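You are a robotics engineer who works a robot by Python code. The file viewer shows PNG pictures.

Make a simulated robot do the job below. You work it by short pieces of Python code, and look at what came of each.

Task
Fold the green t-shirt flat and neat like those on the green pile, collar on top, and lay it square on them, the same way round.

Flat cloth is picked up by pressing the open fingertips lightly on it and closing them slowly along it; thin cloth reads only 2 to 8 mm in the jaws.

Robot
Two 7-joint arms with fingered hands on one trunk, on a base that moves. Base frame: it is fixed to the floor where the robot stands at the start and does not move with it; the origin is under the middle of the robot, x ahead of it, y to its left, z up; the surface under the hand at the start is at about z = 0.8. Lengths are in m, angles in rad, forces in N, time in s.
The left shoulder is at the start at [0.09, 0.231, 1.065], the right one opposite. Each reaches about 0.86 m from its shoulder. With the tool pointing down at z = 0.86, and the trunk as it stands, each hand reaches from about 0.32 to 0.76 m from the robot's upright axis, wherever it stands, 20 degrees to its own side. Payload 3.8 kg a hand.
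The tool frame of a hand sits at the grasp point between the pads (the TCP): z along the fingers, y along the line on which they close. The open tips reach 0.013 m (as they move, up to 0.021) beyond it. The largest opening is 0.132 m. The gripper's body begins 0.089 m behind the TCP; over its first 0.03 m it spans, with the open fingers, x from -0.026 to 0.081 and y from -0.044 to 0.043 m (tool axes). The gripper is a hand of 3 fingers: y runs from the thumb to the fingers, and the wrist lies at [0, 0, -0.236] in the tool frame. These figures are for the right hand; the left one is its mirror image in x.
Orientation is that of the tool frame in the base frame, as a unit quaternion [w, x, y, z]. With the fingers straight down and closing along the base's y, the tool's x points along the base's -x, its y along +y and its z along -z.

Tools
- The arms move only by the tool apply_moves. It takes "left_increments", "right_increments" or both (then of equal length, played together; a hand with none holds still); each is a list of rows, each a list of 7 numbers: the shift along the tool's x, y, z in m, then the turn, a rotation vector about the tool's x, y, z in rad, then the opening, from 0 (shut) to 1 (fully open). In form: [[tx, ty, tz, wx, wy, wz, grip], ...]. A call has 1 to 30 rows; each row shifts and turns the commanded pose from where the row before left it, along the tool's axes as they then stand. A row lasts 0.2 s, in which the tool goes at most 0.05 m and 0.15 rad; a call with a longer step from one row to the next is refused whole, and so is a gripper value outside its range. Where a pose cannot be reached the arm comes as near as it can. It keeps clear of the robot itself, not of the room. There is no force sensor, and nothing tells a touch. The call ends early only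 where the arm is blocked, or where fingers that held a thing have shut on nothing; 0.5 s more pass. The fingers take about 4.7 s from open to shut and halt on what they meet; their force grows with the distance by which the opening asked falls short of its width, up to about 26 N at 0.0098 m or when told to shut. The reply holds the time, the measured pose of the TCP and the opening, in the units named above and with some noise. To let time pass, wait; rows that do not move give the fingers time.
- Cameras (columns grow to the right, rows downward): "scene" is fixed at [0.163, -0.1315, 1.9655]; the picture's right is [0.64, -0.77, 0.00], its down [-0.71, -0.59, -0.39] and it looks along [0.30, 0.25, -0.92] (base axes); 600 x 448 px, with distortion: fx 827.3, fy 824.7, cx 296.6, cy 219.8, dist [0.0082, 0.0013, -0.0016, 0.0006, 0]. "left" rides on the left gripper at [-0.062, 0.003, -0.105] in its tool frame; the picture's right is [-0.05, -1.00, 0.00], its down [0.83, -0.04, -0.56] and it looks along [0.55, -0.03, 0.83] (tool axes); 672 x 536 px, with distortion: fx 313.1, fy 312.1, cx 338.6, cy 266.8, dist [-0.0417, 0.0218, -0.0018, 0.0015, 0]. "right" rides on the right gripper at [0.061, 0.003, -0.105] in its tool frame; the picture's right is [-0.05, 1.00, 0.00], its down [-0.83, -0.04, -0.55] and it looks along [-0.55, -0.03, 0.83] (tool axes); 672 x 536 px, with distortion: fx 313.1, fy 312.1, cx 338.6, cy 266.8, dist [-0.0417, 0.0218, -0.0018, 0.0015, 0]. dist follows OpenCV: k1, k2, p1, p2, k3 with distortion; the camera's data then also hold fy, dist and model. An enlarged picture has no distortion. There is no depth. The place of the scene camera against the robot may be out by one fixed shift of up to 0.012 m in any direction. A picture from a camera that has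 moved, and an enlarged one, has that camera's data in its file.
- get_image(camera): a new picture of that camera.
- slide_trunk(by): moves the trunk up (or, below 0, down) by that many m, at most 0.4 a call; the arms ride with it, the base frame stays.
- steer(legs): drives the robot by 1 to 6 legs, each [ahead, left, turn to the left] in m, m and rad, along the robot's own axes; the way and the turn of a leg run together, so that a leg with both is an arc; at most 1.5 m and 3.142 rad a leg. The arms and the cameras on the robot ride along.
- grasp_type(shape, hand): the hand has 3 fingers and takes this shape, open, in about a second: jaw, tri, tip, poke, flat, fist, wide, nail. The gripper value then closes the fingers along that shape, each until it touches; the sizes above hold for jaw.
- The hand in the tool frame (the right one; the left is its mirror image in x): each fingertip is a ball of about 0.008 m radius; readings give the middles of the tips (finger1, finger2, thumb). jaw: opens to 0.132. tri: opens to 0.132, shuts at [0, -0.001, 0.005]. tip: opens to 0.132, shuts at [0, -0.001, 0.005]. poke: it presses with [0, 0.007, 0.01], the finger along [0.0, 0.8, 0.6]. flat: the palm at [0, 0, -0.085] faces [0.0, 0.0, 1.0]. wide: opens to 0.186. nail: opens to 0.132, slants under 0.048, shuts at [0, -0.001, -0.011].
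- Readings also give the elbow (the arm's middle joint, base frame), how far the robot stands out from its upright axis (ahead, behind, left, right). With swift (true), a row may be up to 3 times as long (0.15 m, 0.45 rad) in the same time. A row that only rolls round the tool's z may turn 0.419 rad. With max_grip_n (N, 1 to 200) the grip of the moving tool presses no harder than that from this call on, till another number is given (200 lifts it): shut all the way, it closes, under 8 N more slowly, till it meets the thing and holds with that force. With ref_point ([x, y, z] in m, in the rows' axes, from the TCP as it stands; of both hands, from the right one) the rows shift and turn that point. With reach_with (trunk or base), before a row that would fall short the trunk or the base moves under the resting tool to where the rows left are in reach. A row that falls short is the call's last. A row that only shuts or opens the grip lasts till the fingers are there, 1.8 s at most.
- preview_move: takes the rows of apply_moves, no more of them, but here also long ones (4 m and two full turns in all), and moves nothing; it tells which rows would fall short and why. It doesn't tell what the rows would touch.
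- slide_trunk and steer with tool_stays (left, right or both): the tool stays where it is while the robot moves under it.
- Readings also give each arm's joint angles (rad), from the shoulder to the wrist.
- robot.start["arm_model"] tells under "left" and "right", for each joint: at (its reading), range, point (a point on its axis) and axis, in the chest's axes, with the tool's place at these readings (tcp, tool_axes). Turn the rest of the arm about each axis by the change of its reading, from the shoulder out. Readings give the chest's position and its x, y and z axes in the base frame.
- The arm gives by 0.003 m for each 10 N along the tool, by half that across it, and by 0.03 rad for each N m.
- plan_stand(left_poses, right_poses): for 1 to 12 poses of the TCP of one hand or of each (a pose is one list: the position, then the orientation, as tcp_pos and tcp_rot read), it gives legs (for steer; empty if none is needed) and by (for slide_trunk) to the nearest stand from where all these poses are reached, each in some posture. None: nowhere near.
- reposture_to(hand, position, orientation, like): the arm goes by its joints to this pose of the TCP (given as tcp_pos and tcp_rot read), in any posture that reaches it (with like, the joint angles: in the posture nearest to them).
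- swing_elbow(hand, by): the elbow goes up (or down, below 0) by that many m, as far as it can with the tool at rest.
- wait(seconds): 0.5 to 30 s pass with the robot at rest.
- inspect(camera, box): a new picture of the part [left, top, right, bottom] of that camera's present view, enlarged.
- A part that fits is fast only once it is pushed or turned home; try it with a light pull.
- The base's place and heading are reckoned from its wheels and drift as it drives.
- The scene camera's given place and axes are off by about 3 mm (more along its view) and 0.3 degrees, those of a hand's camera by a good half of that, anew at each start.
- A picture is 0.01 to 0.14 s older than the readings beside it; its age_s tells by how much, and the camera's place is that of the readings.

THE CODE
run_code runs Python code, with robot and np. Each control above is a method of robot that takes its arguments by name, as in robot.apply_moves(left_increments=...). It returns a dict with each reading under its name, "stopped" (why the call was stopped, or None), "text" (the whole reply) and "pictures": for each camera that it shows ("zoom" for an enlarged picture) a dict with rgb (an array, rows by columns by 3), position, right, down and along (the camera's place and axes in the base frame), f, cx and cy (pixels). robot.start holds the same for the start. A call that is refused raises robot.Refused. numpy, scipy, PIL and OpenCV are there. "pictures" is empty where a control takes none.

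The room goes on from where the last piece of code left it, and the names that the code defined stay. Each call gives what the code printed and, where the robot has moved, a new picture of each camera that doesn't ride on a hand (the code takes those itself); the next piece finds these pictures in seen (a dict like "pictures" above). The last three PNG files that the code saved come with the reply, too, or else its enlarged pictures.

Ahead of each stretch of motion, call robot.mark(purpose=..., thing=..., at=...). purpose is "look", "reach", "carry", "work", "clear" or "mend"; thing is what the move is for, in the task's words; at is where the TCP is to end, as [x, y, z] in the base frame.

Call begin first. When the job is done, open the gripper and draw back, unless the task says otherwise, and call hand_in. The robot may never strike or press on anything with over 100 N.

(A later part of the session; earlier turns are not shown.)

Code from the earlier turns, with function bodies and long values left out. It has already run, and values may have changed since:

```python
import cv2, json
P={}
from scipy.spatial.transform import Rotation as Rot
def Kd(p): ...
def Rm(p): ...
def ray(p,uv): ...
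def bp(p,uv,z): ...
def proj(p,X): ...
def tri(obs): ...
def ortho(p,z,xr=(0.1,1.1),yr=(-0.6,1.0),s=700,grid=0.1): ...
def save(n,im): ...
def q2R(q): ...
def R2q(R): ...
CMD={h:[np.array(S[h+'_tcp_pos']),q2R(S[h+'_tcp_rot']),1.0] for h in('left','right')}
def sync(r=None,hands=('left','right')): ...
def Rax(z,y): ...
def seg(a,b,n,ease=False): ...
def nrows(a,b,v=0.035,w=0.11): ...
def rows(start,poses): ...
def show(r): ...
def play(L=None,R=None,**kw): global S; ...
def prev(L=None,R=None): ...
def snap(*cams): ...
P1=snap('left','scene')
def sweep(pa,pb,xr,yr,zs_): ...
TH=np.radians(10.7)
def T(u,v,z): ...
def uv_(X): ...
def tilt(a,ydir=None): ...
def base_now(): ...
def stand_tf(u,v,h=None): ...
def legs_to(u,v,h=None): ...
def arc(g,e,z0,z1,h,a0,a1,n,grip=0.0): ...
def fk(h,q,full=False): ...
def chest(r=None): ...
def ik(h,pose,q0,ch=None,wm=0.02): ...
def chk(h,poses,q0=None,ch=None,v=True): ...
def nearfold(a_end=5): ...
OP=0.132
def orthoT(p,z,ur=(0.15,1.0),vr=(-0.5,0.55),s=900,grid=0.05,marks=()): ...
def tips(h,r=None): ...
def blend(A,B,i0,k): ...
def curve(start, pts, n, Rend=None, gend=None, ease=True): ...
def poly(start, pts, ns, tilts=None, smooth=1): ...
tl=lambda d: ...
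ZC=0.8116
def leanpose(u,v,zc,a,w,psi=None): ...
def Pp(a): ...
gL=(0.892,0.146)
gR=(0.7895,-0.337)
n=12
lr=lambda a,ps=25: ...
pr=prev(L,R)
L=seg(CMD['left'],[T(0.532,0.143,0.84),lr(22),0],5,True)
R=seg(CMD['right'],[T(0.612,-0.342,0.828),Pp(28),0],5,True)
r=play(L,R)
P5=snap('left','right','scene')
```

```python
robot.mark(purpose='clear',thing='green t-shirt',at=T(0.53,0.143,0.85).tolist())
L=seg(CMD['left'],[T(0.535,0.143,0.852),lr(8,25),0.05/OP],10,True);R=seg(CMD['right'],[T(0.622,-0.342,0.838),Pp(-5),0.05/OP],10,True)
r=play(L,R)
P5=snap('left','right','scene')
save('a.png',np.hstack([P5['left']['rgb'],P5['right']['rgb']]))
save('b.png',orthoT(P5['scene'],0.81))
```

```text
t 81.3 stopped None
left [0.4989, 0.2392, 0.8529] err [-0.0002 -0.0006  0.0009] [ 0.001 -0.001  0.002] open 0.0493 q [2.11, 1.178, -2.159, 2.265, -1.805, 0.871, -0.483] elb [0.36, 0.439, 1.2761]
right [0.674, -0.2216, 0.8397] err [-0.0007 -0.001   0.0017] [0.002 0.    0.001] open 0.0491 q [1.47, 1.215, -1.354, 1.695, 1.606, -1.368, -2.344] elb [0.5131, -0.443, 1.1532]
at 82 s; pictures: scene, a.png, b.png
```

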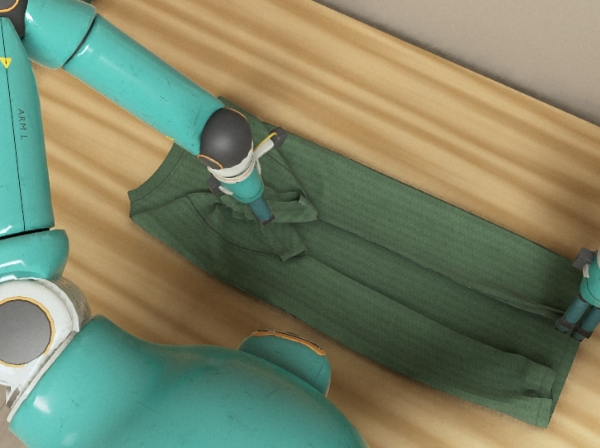

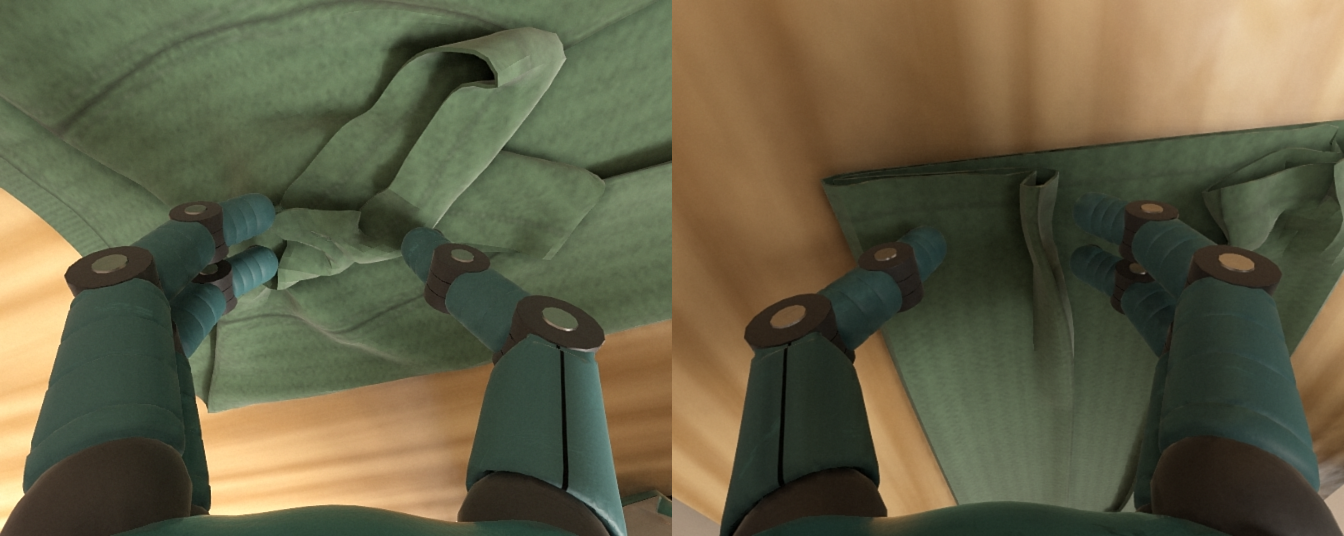

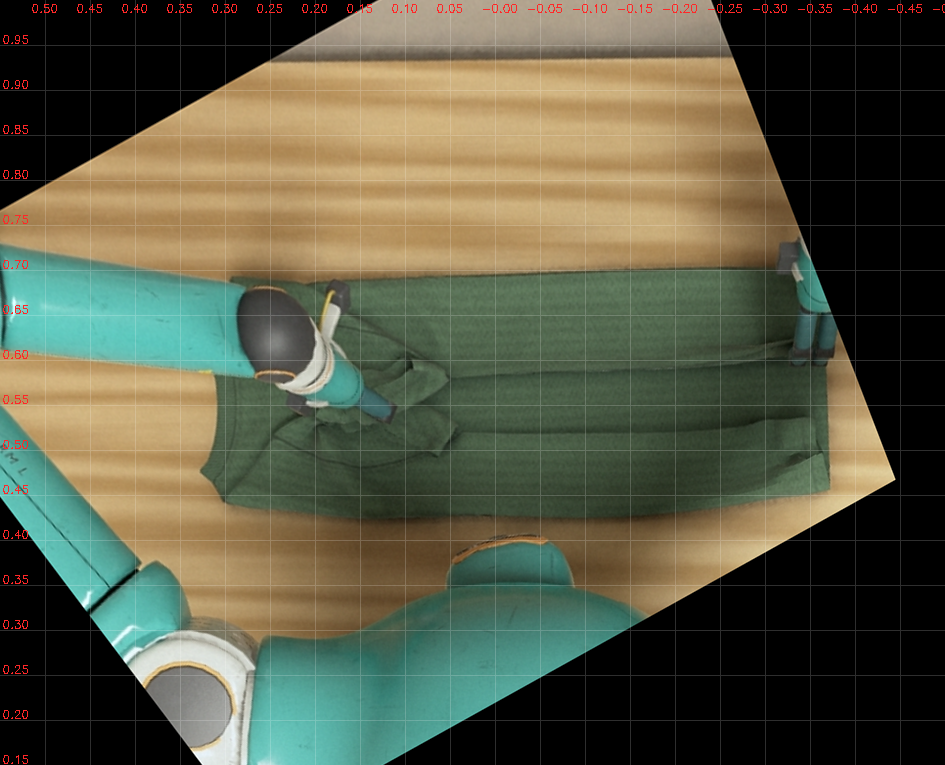

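```python
za=robot.inspect(camera='scene',box=[190,140,350,280])['pictures']['zoom']
zc_=robot.inspect(camera='left',box=[230,0,630,330])['pictures']['zoom']
save('a.png',za['rgb']);save('b.png',zc_['rgb'])
save('c.png',orthoT(P5['left'],0.82,(0.4,0.7),(-0.05,0.35),2000,marks=[t[:2] for t in tips('left')]))
print(tips('left'),tips('right'))
```

```text
[array([0.56  , 0.1668, 0.8517]), array([0.539 , 0.1773, 0.8479]), array([0.5214, 0.1111, 0.8471])] [array([ 0.5882, -0.3544,  0.8374]), array([ 0.5872, -0.3314,  0.8377]), array([ 0.6551, -0.3425,  0.8329])]
at 83 s; pictures: a.png, b.png, c.png
```

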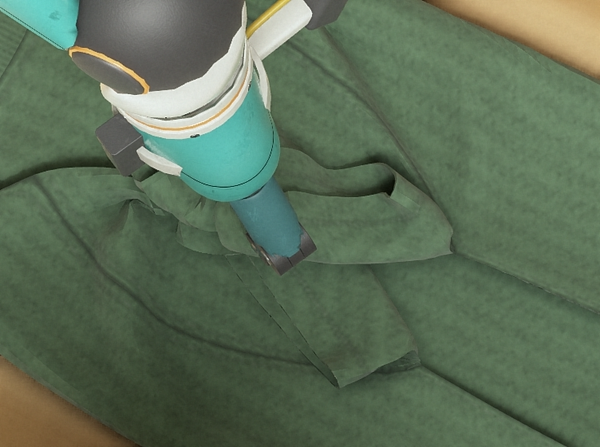

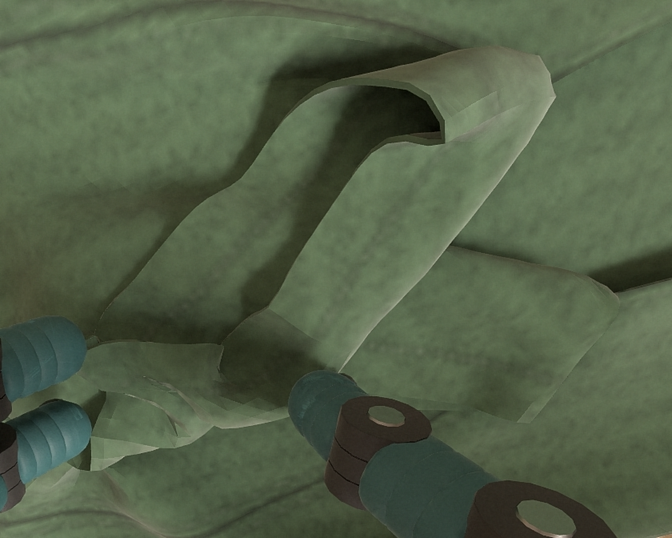

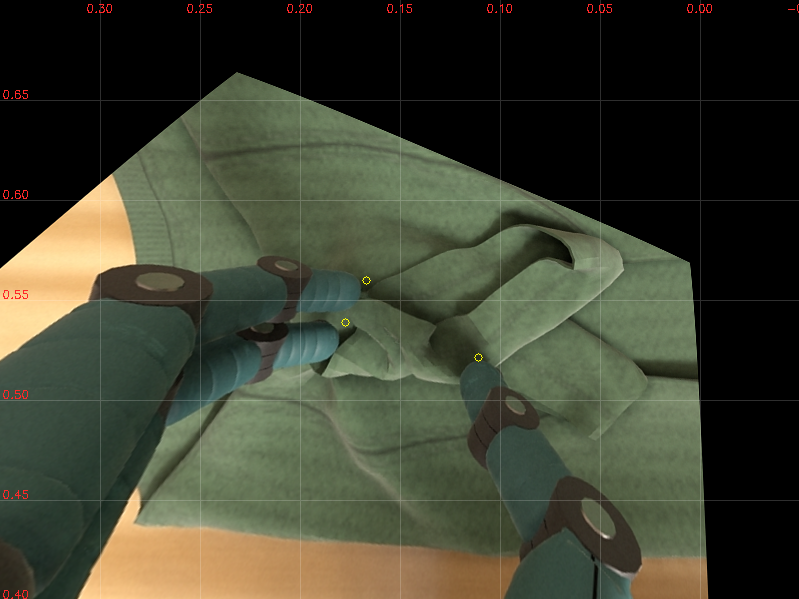

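```python
robot.mark(purpose='work',thing='green t-shirt, smooth the far flap',at=T(0.56,-0.345,0.829).tolist())
g=0.05/OP
R=poly(CMD['right'],[[T(0.61,-0.346,0.828),Pp(-10),g],[T(0.55,-0.346,0.829),Pp(-10),g],[T(0.53,-0.346,0.88),Pp(-5),g]],[2,5,4])
L=curve(CMD['left'],[T(0.54,0.14,0.90),T(0.595,0.12,0.895)],11,lr(0,-20),0.055/OP)
r=play(L,R)
P6=snap('left','right','scene')
save('a.png',np.hstack([P6['left']['rgb'],P6['right']['rgb']]))
save('b.png',orthoT(P6['scene'],0.81))
```

```text
t 85.5 stopped None
left [0.5626, 0.2272, 0.8964] err [ 0.0002 -0.0012  0.0014] [ 0.003  0.003 -0.001] open 0.0537 q [2.135, 1.073, -2.039, 1.918, -1.299, 1.0, -0.131] elb [0.3828, 0.412, 1.2861]
right [0.5841, -0.2424, 0.8821] err [-0.0009 -0.0008  0.0021] [-0.005 -0.002  0.001] open 0.0493 q [1.491, 1.452, -1.354, 2.098, 1.642, -1.365, -2.169] elb [0.467, -0.4929, 1.193]
at 85 s; pictures: scene, a.png, b.png
```

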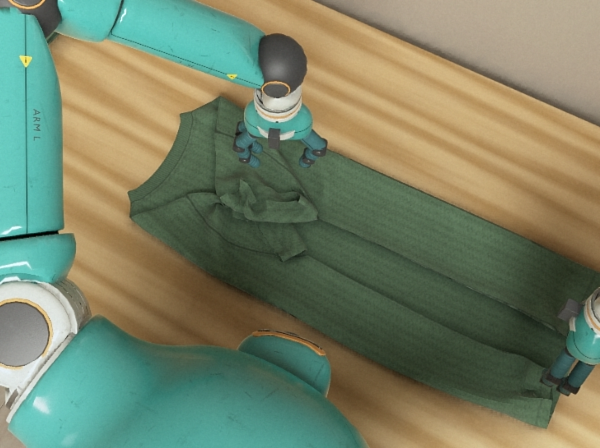

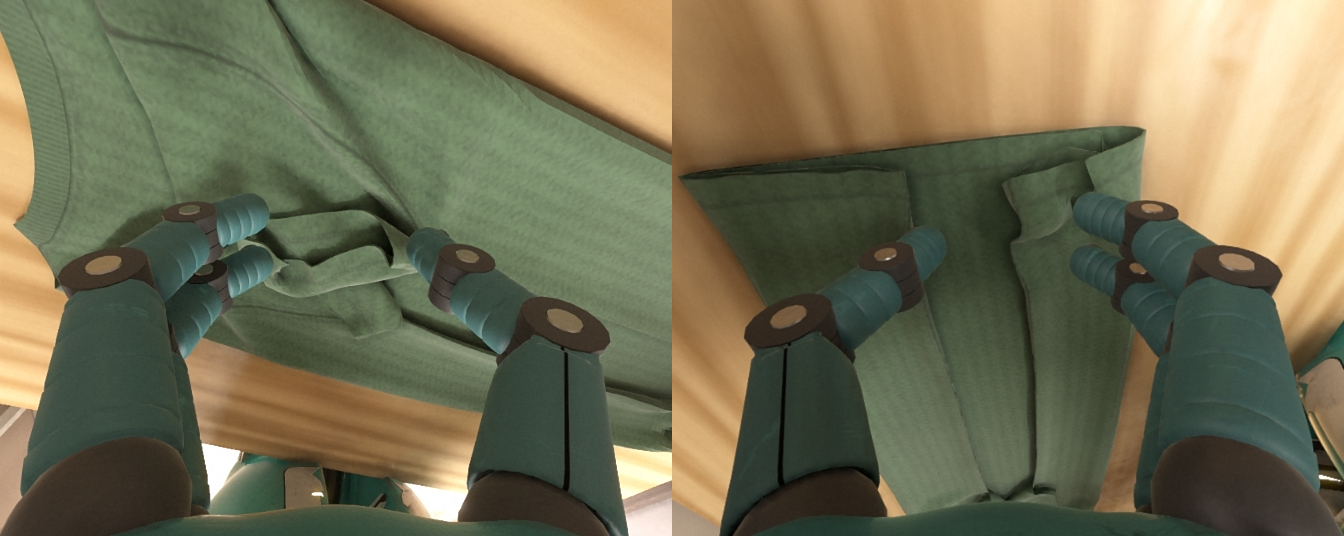

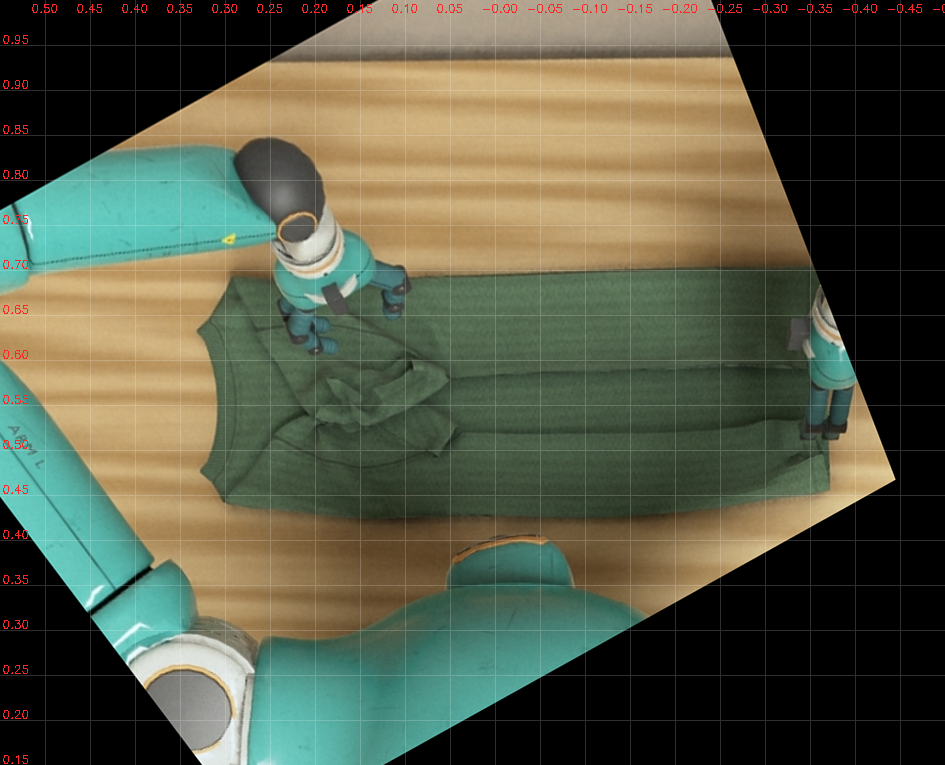

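```python
ze=robot.inspect(camera='left',box=[180,130,460,355])['pictures']['zoom']
za=robot.inspect(camera='scene',box=[180,150,340,270])['pictures']['zoom']
def hmap(pa,pb,ur,vr,zs_,s=1500,win=11,off=(0,0)):
    best=None;C=[]
    for z in zs_:
        ims=[]
        for k,p in enumerate((pa,pb)):
            o=off if k else (0,0)
            g=cv2.cvtColor(orthoT(p,z,(ur[0]+o[0],ur[1]+o[0]+1e-7),(vr[0]+o[1],vr[1]+o[1]+1e-7),s,0),cv2.COLOR_RGB2GRAY).astype(np.float32)
            ims.append(cv2.GaussianBlur(g,(0,0),1.0)-cv2.GaussianBlur(g,(0,0),6))
        a,b=ims;f=lambda x:cv2.GaussianBlur(x,(0,0),win)
        C.append(f(a*b)/np.sqrt(f(a*a)*f(b*b)+1e-3))
    C=np.array(C);return np.array(zs_)[C.argmax(0)],C.max(0)
def hshow(H,Cc,z0,z1,thr=0.45):
    im=cv2.applyColorMap(np.clip((H-z0)/(z1-z0)*255,0,255).astype(np.uint8),cv2.COLORMAP_JET)[...,::-1].copy();im[Cc<thr]=0
    for r in range(20,H.shape[0],40):
        for c in range(15,H.shape[1],45):
            if Cc[r,c]>thr: cv2.putText(im,f'{(H[r,c]-0.8)*1000:.0f}',(c-8,r+4),0,0.4,(255,255,255),1)
    return im
ur,vr=(0.42,0.68),(-0.02,0.30)
H,Cc=hmap(P5['left'],P6['left'],ur,vr,np.arange(0.798,0.856,0.001),win=7)
save('a.png',np.hstack([orthoT(P6['left'],0.82,ur,vr,1500)[:H.shape[0],:H.shape[1]],hshow(H,Cc,0.8,0.85)[:389,:480]]) if False else hshow(H,Cc,0.8,0.85))
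save('b.png',ze['rgb']);save('c.png',za['rgb'])
```

```text
at 85 s; pictures: a.png, b.png, c.png
```

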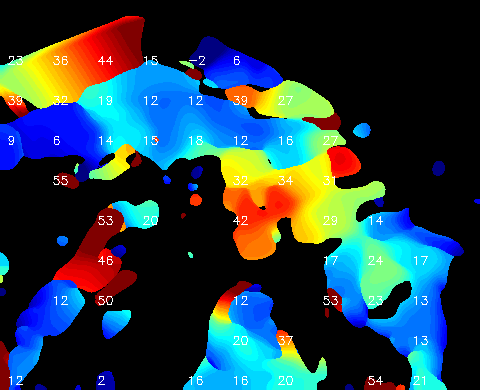

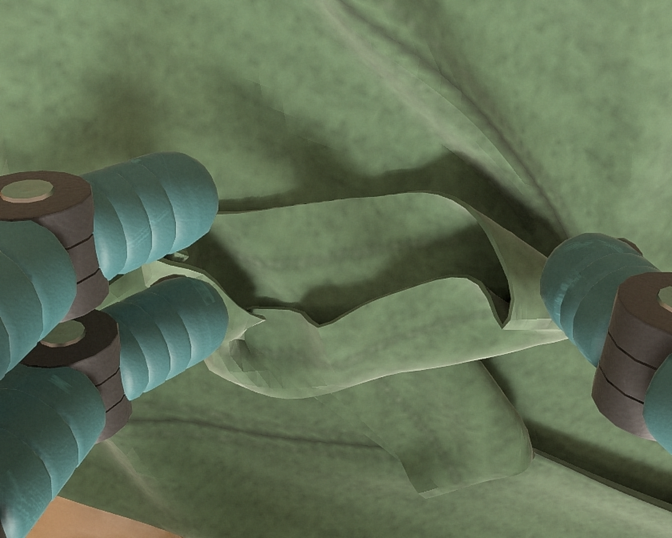

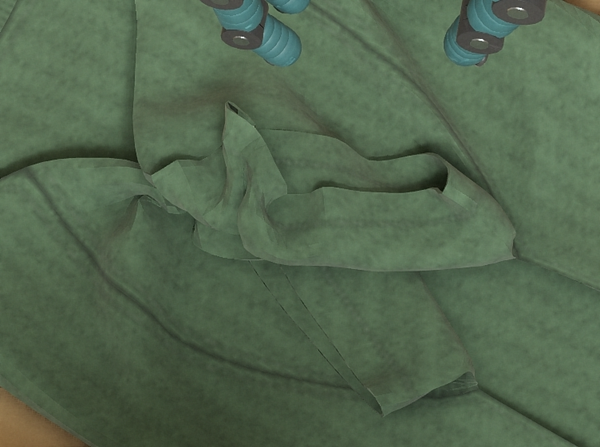

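```python
robot.mark(purpose='work',thing='green t-shirt, smooth the far sleeve',at=T(0.47,0.088,0.843).tolist())
g=0.042/OP;Rl=lr(0,-20)
L=poly(CMD['left'],[[T(0.612,0.137,0.86),Rl,g],[T(0.60,0.134,0.838),Rl,g],[T(0.565,0.121,0.838),Rl,g],[T(0.525,0.107,0.846),Rl,g],[T(0.465,0.088,0.843),Rl,g],[T(0.45,0.07,0.90),lr(-5,-20),g]],[3,2,3,3,5,4])
pr=prev(L)
if 'every row' in pr['text']:
    r=play(L)
    P7=snap('left','scene')
    za=robot.inspect(camera='scene',box=[140,120,350,290])['pictures']['zoom']
    save('a.png',P7['left']['rgb']);save('b.png',orthoT(P7['scene'],0.81));save('c.png',za['rgb'])
```

```text
every row is in reach
left fingertips at the last pose, as now bent (base frame): [[0.421, 0.188, 0.896], [0.4, 0.176, 0.898], [0.447, 0.121, 0.896]]
t 89.9 stopped None
left [0.4287, 0.1514, 0.9012] err [-0.0005 -0.0009  0.0012] [-0.004 -0.004  0.001] open 0.0415 q [2.224, 1.025, -2.016, 2.346, -1.391, 0.956, 0.346] elb [0.3878, 0.3931, 1.3071]
right [0.5837, -0.2426, 0.8816] err [-0.0013 -0.001   0.0016] [-0.004 -0.     0.001] open 0.0493 q [1.491, 1.454, -1.353, 2.101, 1.642, -1.365, -2.168] elb [0.467, -0.4929, 1.193]
at 90 s; pictures: scene, a.png, b.png, c.png
```

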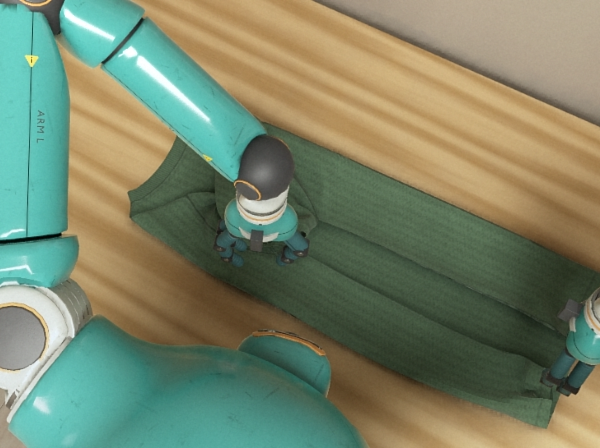

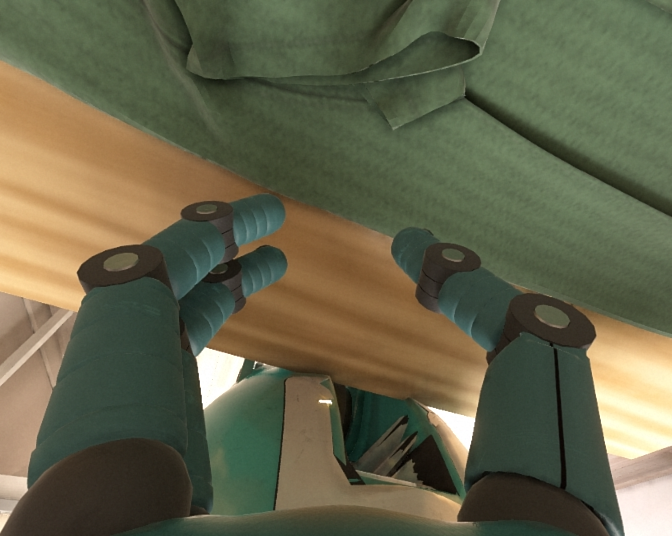

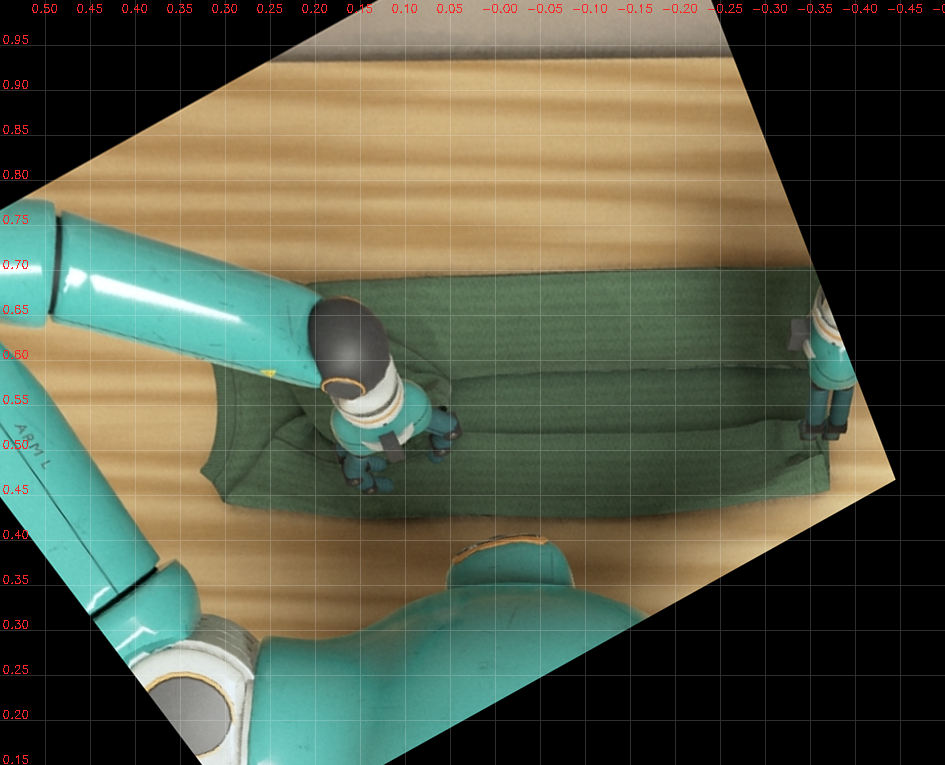

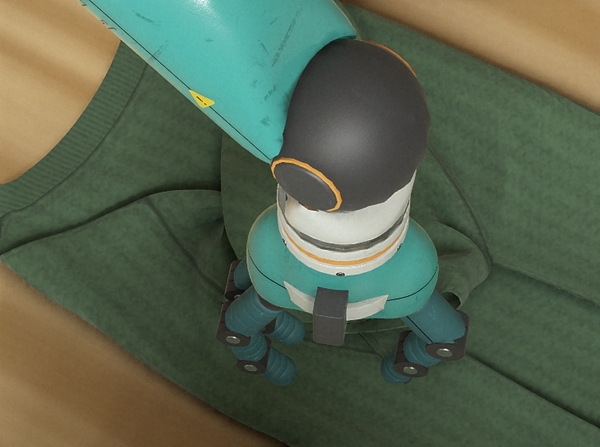

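```python
for nm,(p,uv,z) in {'wallfloor1':(P1['left'],(379,366),0.0),'wallfloor2':(P1['left'],(385,470),0.0),'tab left edge':(P1['left'],(165,0),0.8),'tab left front':(P1['left'],(262,325),0.8),'P0 wall':(P['left'],(226,360),0),'P0 wall2':(P['left'],(252,420),0)}.items(): print(nm,uv_(bp(p,uv,z)))
save('a.png',cv2.resize(P1['left']['rgb'][280:536,180:520],None,fx=3,fy=3,interpolation=cv2.INTER_CUBIC))
print(uv_(np.r_[base_now()[:2],0]),base_now())
def ps(Lp,Rp):
    r=robot.plan_stand(left_poses=[[*map(float,p[0]),*R2q(p[1])] for p in Lp],right_poses=[[*map(float,p[0]),*R2q(p[1])] for p in Rp]);return r['legs'],r['by']
print(ps([[T(0.675,-0.33,0.82),tl(0)]],[[T(0.48,-0.33,0.82),tl(0)]]))
print(ps([[T(0.675,-0.33,0.82),tl(0)],[T(0.665,-0.02,1.1),tl(0)]],[[T(0.48,-0.33,0.82),tl(0)],[T(0.47,-0.02,1.1),tl(0)]]))
print(ps([[T(0.48,-0.33,0.82),tl(0)]],[[T(0.675,-0.33,0.82),tl(0)]]))
print(ps([[T(0.66,0.27,0.82),tl(0)]],[[T(0.47,0.27,0.82),tl(0)]]))
print(ps([[T(0.73,0.80,0.88),Pp(0)],[T(0.48,0.82,1.13),Pp(0)]],[[T(0.71,0.61,0.88),Pp(0)],[T(0.46,0.63,1.13),Pp(0)]]))
```

```text
wallfloor1 [-0.7411  1.0626  0.    ]
wallfloor2 [-1.9055  1.0737  0.    ]
tab left edge [0.8847 1.0058 0.8   ]
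tab left front [0.2075 0.9966 0.8   ]
P0 wall [-0.6982  1.0806  0.    ]
P0 wall2 [-1.3177  1.119   0.    ]
[ 0.1415 -0.059   0.    ] [ 0.15   -0.0317  0.187 ]
([[0.0, -0.075, 0.0], [0.0, 0.0, -0.524]], 0.0)
(None, None)
([[0.0, -0.075, 0.0]], 0.0)
([[0.0, 0.375, 0.0], [0.0, 0.0, -0.262]], 0.0)
([[0.0, 0.675, 0.0]], 0.0)
at 90 s; pictures: scene, a.png
```

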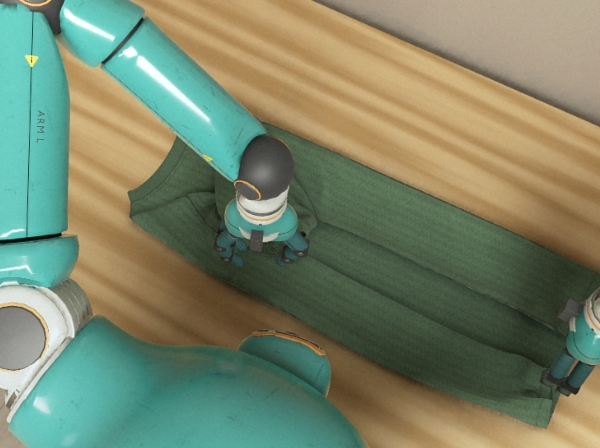

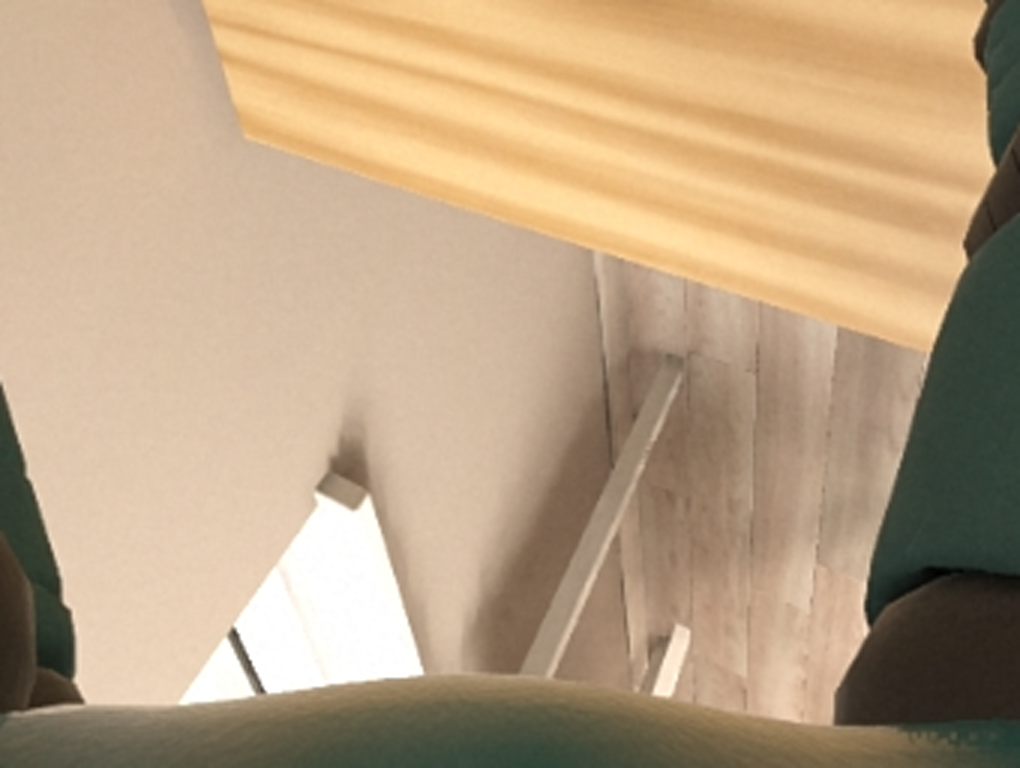

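```python
for dv in (0,-0.05,-0.1,-0.15,-0.2,-0.3):
    print(dv,ps([[T(0.675,-0.33+dv,0.82),tl(0)]],[[T(0.48,-0.33+dv,0.82),tl(0)]]))
def rel_path(x,sv):
    return [[T(x,sv-0.15,0.87),tl(0),.4],[T(x,sv-0.15,0.82),tl(0),.4],[T(x,sv+0.01,0.97),tl(0),0],[T(x-0.012,sv+0.15,0.835),tl(0),0]]
for hd in (-15,-22,-30):
  for su in (0.10,0.12,0.14):
    f=stand_tf(su,0,TH+np.radians(hd))
    a=chk('left',[f(p) for p in rel_path(0.675,0)],q0=[2.0,1.0,-1.9,1.5,-1.3,1.1,-0.5],v=False);b=chk('right',[f(p) for p in rel_path(0.48,0)],q0=[1.5,1.3,-1.35,1.9,1.6,-1.35,-0.6],v=False)
    print(hd,su,a[:2],np.round(a[2],2),b[:2],np.round(b[2],2))
```

```text
0 ([[0.0, -0.075, 0.0], [0.0, 0.0, -0.524]], 0.0)
-0.05 ([[0.0, -0.075, 0.0], [0.0, 0.0, -0.524]], 0.0)
-0.1 ([[-0.075, -0.075, 0.0], [0.0, 0.0, -1.047]], -0.1)
-0.15 ([[-0.075, -0.075, 0.0], [0.0, 0.0, -1.047]], -0.1)
-0.2 ([[0.0, -0.75, 0.0], [0.0, 0.0, 0.262]], -0.3)
-0.3 ([[0.075, -0.75, 0.0]], -0.1)
-15 0.1 (np.float64(0.0), np.float64(0.62)) [ 1.66  1.23 -1.65  1.66 -1.48  1.16 -0.54] (np.float64(0.0), np.float64(0.26)) [ 1.96 -0.14 -1.56  1.15  1.66 -1.29 -0.16]
-15 0.12 (np.float64(0.0), np.float64(0.63)) [ 1.66  1.26 -1.65  1.75 -1.51  1.15 -0.48] (np.float64(0.0), np.float64(0.28)) [ 1.97 -0.13 -1.56  1.24  1.65 -1.28 -0.08]
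-15 0.14 (np.float64(0.0), np.float64(0.64)) [ 1.66  1.29 -1.66  1.84 -1.54  1.14 -0.42] (np.float64(0.0), np.float64(0.28)) [ 1.97 -0.12 -1.56  1.32  1.64 -1.27 -0.01]
-22 0.1 (np.float64(0.0), np.float64(0.62)) [ 1.6   1.42 -1.64  1.78 -1.5   1.12 -0.5 ] (np.float64(0.0), np.float64(0.12)) [ 2.   -0.28 -1.55  1.01  1.7  -1.3  -0.27]
-22 0.12 (np.float64(0.0), np.float64(0.63)) [ 1.59  1.45 -1.65  1.87 -1.53  1.12 -0.44] (np.float64(0.0), np.float64(0.14)) [ 2.01 -0.26 -1.55  1.12  1.68 -1.29 -0.19]
-22 0.14 (np.float64(0.0), np.float64(0.56)) [ 1.59  1.48 -1.65  1.95 -1.57  1.11 -0.38] (np.float64(0.0), np.float64(0.16)) [ 2.01 -0.24 -1.55  1.21  1.67 -1.27 -0.11]
-30 0.1 (np.float64(0.0), np.float64(0.61)) [ 1.51  1.63 -1.64  1.9  -1.51  1.07 -0.47] (np.float64(0.0065), np.float64(0.0)) [ 2.09 -0.4  -1.57  0.93  1.79 -1.26 -0.38]
-30 0.12 (np.float64(0.0), np.float64(0.53)) [ 1.51  1.66 -1.64  1.98 -1.55  1.06 -0.41] (np.float64(0.0007), np.float64(0.0)) [ 2.1  -0.4  -1.57  0.99  1.78 -1.25 -0.32]
-30 0.14 (np.float64(0.0), np.float64(0.45)) [ 1.5   1.69 -1.65  2.06 -1.59  1.06 -0.35] (np.float64(0.0), np.float64(0.02)) [ 2.07 -0.38 -1.54  1.09  1.71 -1.27 -0.24]
at 90 s; pictures: scene
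```

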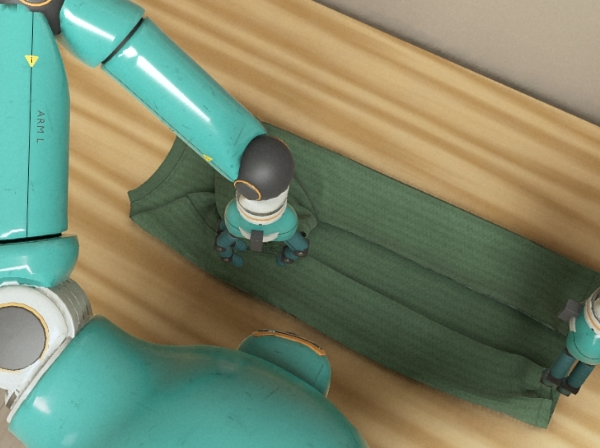

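```python
for nm,(uv,z) in {'far corner':((8,178),.808),'near corner':((473,130),.808),'far flap in':((233,172),.808),'near flap in':((331,182),.815),'base hem mid':((290,143),.803)}.items(): print(nm,uv_(bp(P6['right'],uv,z)))
HD=TH+np.radians(-22)
f=stand_tf(0.135,-0.125,HD)
Lp=[[T(0.66,-0.25,0.92),tl(0),.45],[T(0.677,-0.33,0.86),tl(0),.45],[T(0.677,-0.33,0.815),tl(0),.45],[T(0.675,-0.17,0.97),tl(0),0],[T(0.665,-0.05,0.84),tl(0),0]]
Rp=[[T(0.48,-0.33,0.90),tl(0),.45],[T(0.48,-0.33,0.86),tl(0),.45],[T(0.48,-0.33,0.815),tl(0),.45],[T(0.478,-0.17,0.97),tl(0),0],[T(0.468,-0.05,0.84),tl(0),0]]
chk('left',[f(p) for p in Lp]);chk('right',[f(p) for p in Rp])
pr=prev([f(p) for p in Lp],[f(p) for p in Rp])
```

```text
far corner [ 0.6997 -0.3661  0.808 ]
near corner [ 0.4457 -0.3717  0.808 ]
far flap in [ 0.581  -0.3593  0.808 ]
near flap in [ 0.527 -0.351  0.815]
base hem mid [ 0.5477 -0.3711  0.803 ]
left [ 2.01  0.77 -1.75  1.46 -1.25  1.24 -0.17] 0.0 0.77
left [ 1.88  0.44 -1.69  1.   -1.29  1.27 -0.29] 0.0 0.73
left [ 1.78  0.39 -1.65  0.94 -1.37  1.24 -0.3 ] 0.0 0.76
left [ 1.98  1.03 -1.62  1.63 -1.29  1.38 -0.22] 0.0 0.63
left [ 1.66  1.28 -1.65  1.86 -1.55  1.16 -0.26] 0.0 0.65
right [ 1.8   0.84 -1.47  2.    1.6  -1.37 -0.42] 0.0 0.51
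right [ 1.77  0.81 -1.55  1.98  1.53 -1.3  -0.41] 0.0 0.54
right [ 1.69  0.77 -1.59  1.94  1.43 -1.25 -0.4 ] 0.0 0.58
right [ 2.09  0.45 -1.43  1.81  1.8  -1.39 -0.18] 0.0 0.61
right [ 1.97 -0.   -1.58  1.5   1.62 -1.26 -0.07] 0.0 0.4
every row is in reach
left fingertips at the last pose, as now bent (base frame): [[0.549, 0.348, 0.836], [0.529, 0.335, 0.835], [0.571, 0.292, 0.837]]
right fingertips at the last pose, as now bent (base frame): [[0.361, 0.232, 0.836], [0.381, 0.245, 0.836], [0.407, 0.182, 0.837]]
at 90 s; pictures: scene
```

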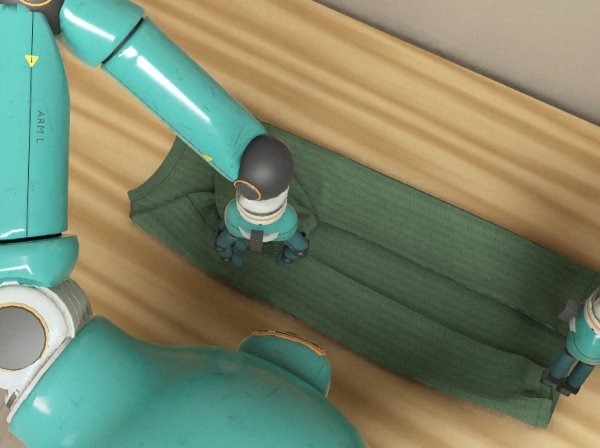

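```python
robot.mark(purpose='reach',thing='green t-shirt, hem corners',at=T(0.67,-0.33,0.82).tolist())
S=robot.steer(legs=[legs_to(0.135,-0.125,HD)],tool_stays='right');sync();show(S);print(uv_(np.r_[base_now()[:2],0]),np.degrees(base_now()[2]-TH))
g=0.06/OP
hl=[T(0.668,-0.322,0.87),tl(0),g];hr=[T(0.474,-0.322,0.87),tl(0),g]
n=14
L=curve(CMD['left'],[T(0.68,-0.18,0.92),hl[0]],n,hl[1],g);R=curve(CMD['right'],[T(0.47,-0.335,0.895),hr[0]],n,hr[1],g)
pr=prev(L,R)
P8=snap('scene','left')
za=robot.inspect(camera='scene',box=[110,80,370,300])['pictures']['zoom']
save('b.png',orthoT(P8['scene'],0.81));save('c.png',za['rgb'])
```

```text
t 93.6 stopped None
left [0.471, -0.0321, 0.9007] err [0. 0. 0.] [0. 0. 0.] open 0.0415 q [2.229, 1.019, -2.03, 2.344, -1.389, 0.944, 0.342] elb [0.5218, 0.2051, 1.309]
right [0.5839, -0.2424, 0.8812] err [0. 0. 0.] [0. 0. 0.] open 0.0493 q [1.703, 0.71, -1.374, 1.63, 1.618, -1.504, -2.248] elb [0.4411, -0.485, 1.155]
[ 0.1209 -0.1243  0.    ] -22.159155902616465
every row is in reach
left fingertips at the last pose, as now bent (base frame): [[0.722, -0.161, 0.865], [0.698, -0.166, 0.864], [0.721, -0.222, 0.866]]
right fingertips at the last pose, as now bent (base frame): [[0.507, -0.198, 0.865], [0.53, -0.193, 0.865], [0.531, -0.261, 0.866]]
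at 94 s; pictures: scene, b.png, c.png
```

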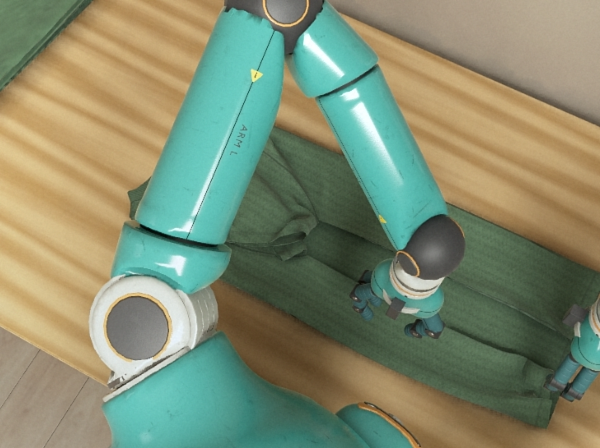

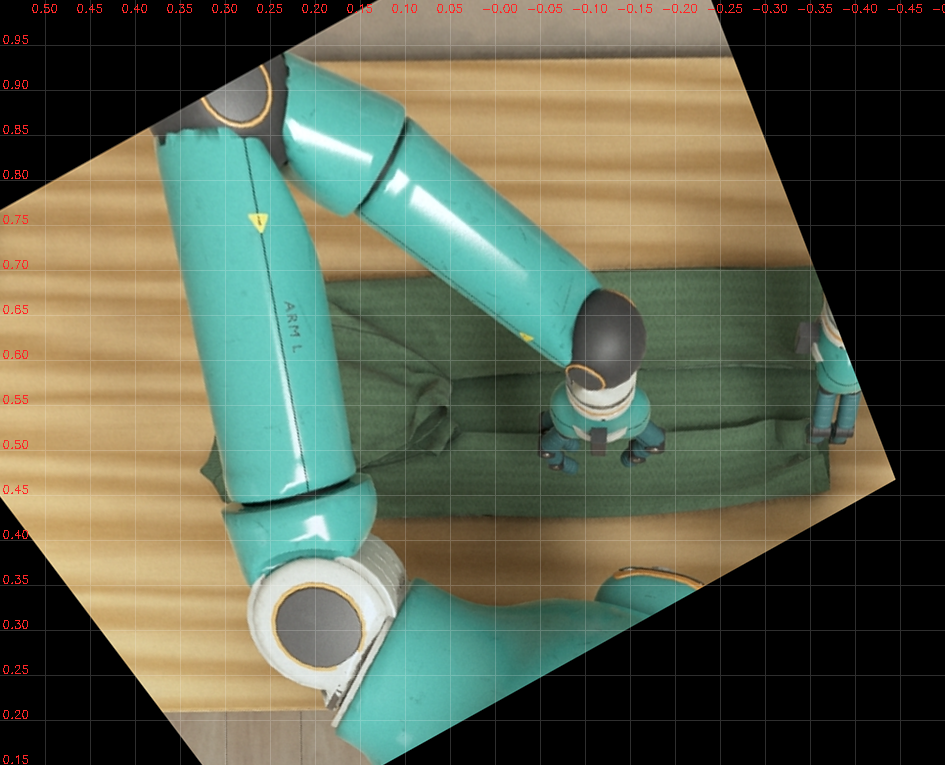

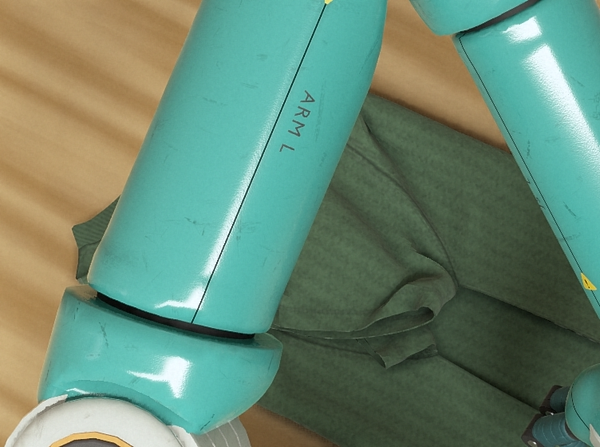

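```python
r=play(L,R)
P9=snap('left','right','scene')
print(tips('left'),tips('right'))
save('a.png',np.hstack([P9['left']['rgb'],P9['right']['rgb']]))
mk=[t[:2] for t in tips('left')+tips('right')]
save('b.png',np.hstack([orthoT(P9['left'],0.808,(0.40,0.75),(-0.42,-0.15),1800,marks=mk),orthoT(P9['right'],0.808,(0.40,0.75),(-0.42,-0.15),1800,marks=mk)]))
za=robot.inspect(camera='scene',box=[110,80,370,300])['pictures']['zoom'];save('c.png',za['rgb'])
```

```text
t 96.8 stopped None
left [0.715, -0.192, 0.8697] err [-0.0012  0.0004 -0.0003] [-0.002  0.002  0.003] open 0.0592 q [1.97, 0.449, -1.852, 1.021, -1.124, 1.201, -0.325] elb [0.555, 0.041, 1.202]
right [0.5245, -0.2282, 0.8701] err [-0.001   0.0002  0.0001] [-0.002  0.002  0.003] open 0.0592 q [1.67, 0.785, -1.395, 1.962, 1.489, -1.428, -0.417] elb [0.429, -0.5081, 1.1509]
[array([ 0.6784, -0.2838,  0.8647]), array([ 0.6557, -0.2835,  0.8652]), array([ 0.6669, -0.3594,  0.8645])] [array([ 0.4611, -0.2849,  0.8652]), array([ 0.4854, -0.2847,  0.8653]), array([ 0.4724, -0.3606,  0.8665])]
at 97 s; pictures: scene, a.png, b.png, c.png
```

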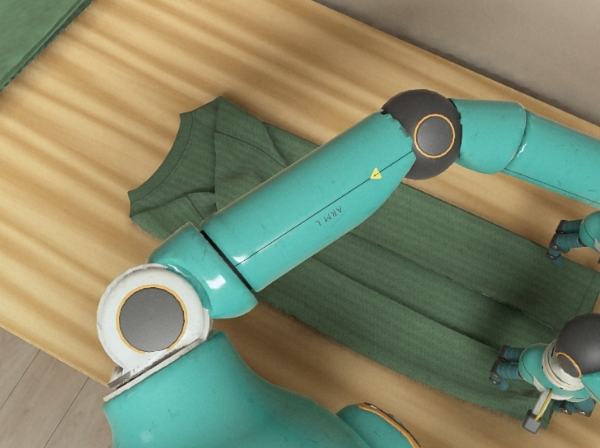

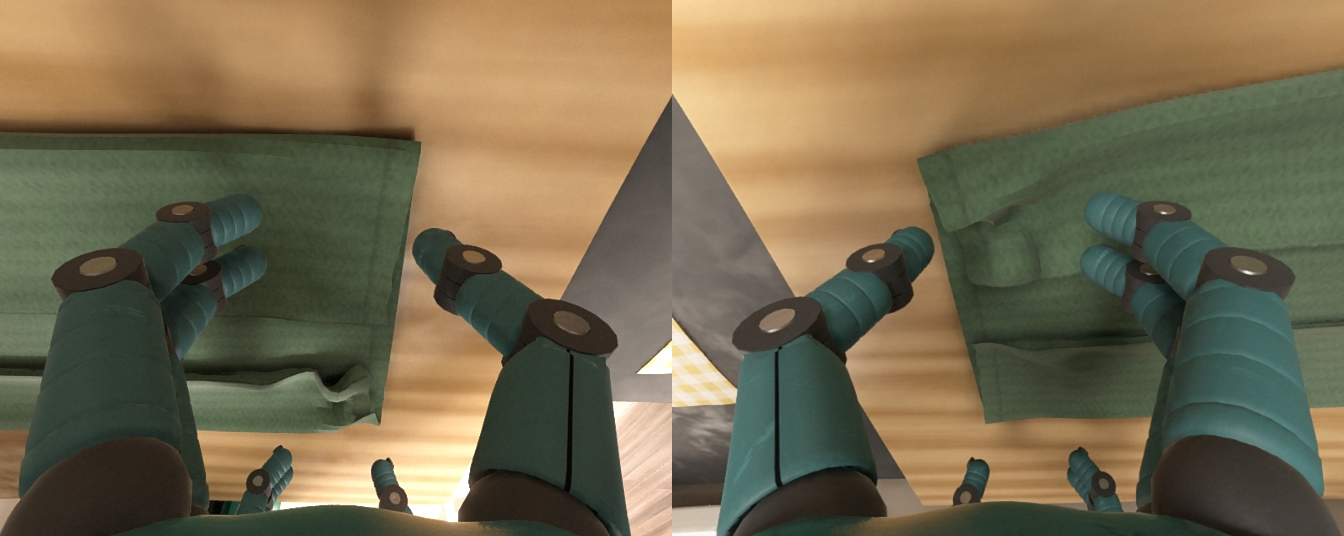

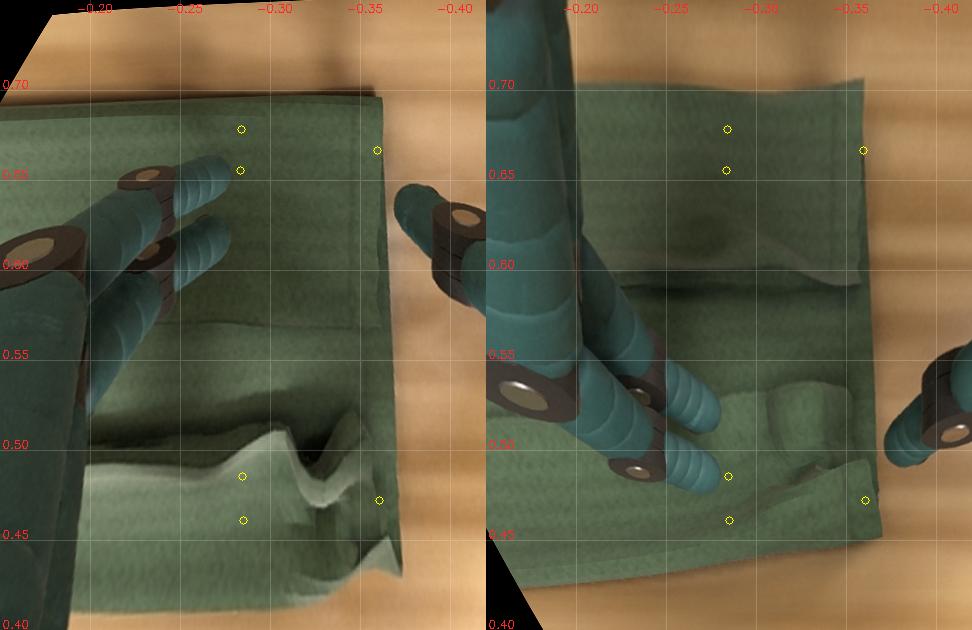

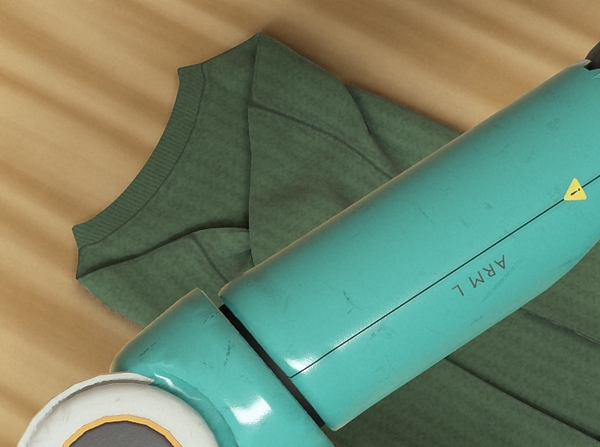

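```python
gL=(0.667,-0.3185);gR=(0.476,-0.3195)
L=seg(CMD['left'],[T(*gL,0.8175),tl(0),g],6,True);R=seg(CMD['right'],[T(*gR,0.8185),tl(0),g],6,True)
r=play(L,R);print(tips('left'),tips('right'));print(r['left_fingertips'],r['right_fingertips'])
P9=snap('left','right')
save('a.png',np.hstack([P9['left']['rgb'],P9['right']['rgb']]))
```

```text
t 98.5 stopped None
left [0.7142, -0.1885, 0.8185] err [-0.0003  0.0006  0.001 ] [0.002 0.    0.003] open 0.0593 q [1.885, 0.41, -1.873, 0.984, -1.164, 1.129, -0.328] elb [0.5559, 0.0372, 1.171]
right [0.5257, -0.2249, 0.8199] err [-0.0013  0.0007  0.0014] [-0.002 -0.     0.001] open 0.0593 q [1.592, 0.735, -1.447, 1.909, 1.388, -1.37, -0.424] elb [0.4289, -0.501, 1.1201]
[array([ 0.6783, -0.2803,  0.8133]), array([ 0.6556, -0.2799,  0.8138]), array([ 0.6668, -0.3558,  0.8135])] [array([ 0.4628, -0.2819,  0.815 ]), array([ 0.4871, -0.2817,  0.8151]), array([ 0.4743, -0.3576,  0.8163])]
[[-0.0114, 0.0376, 0.0051], [0.0113, 0.0379, 0.0046], [-0.0001, -0.038, 0.0051]] [[0.012, 0.0367, 0.005], [-0.0123, 0.0369, 0.0049], [0.0005, -0.039, 0.0035]]
at 99 s; pictures: scene, a.png
```

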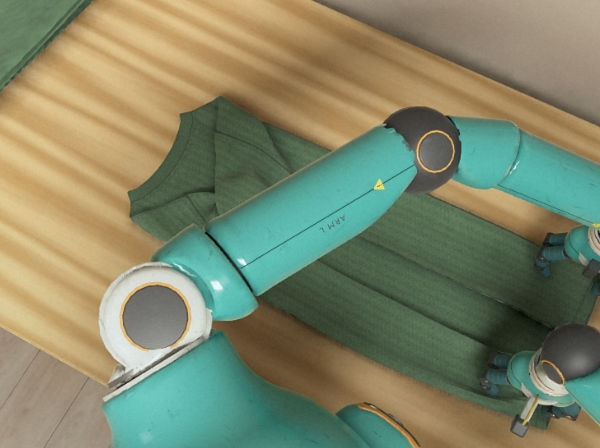

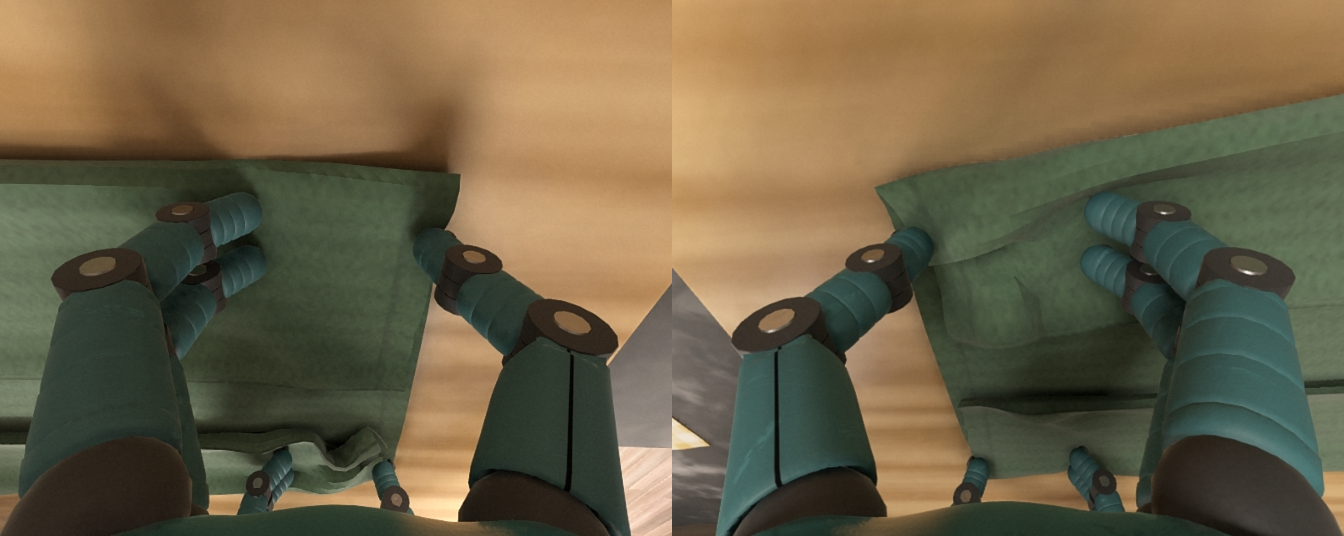

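```python
n=14
L=seg(CMD['left'],[T(gL[0],gL[1]+0.002,0.816),tl(0),g-0.004/OP],1);R=seg(CMD['right'],[T(gR[0],gR[1]+0.002,0.817),tl(0),g-0.004/OP],1)
L+=seg(L[-1],[T(gL[0],gL[1]+0.029,0.816),tl(0),0],n);R+=seg(R[-1],[T(gR[0],gR[1]+0.029,0.817),tl(0),0],n)
L+=[L[-1]]*2;R+=[R[-1]]*2
r=play(L,R);print(r['left_fingertips'],r['right_fingertips'])
P9=snap('left','right')
save('a.png',np.hstack([P9['left']['rgb'],P9['right']['rgb']]))
```

```text
t 102.2 stopped None
left [0.7088, -0.1608, 0.8174] err [-0.0004 -0.0002  0.0014] [0.002 0.    0.003] open 0.0138 q [1.908, 0.499, -1.922, 1.126, -1.162, 1.07, -0.298] elb [0.5611, 0.064, 1.186]
right [0.521, -0.1976, 0.8194] err [-0.0007 -0.0005  0.0024] [0.002 0.    0.003] open 0.0146 q [1.602, 0.658, -1.447, 1.888, 1.377, -1.389, -0.367] elb [0.4401, -0.4789, 1.115]
[[-0.0119, 0.0106, 0.005], [0.0119, 0.0113, 0.004], [0.0002, -0.0114, 0.0016]] [[0.0123, 0.011, 0.0038], [-0.0121, 0.0103, 0.0029], [0.0002, -0.0105, 0.001]]
at 103 s; pictures: scene, a.png
```

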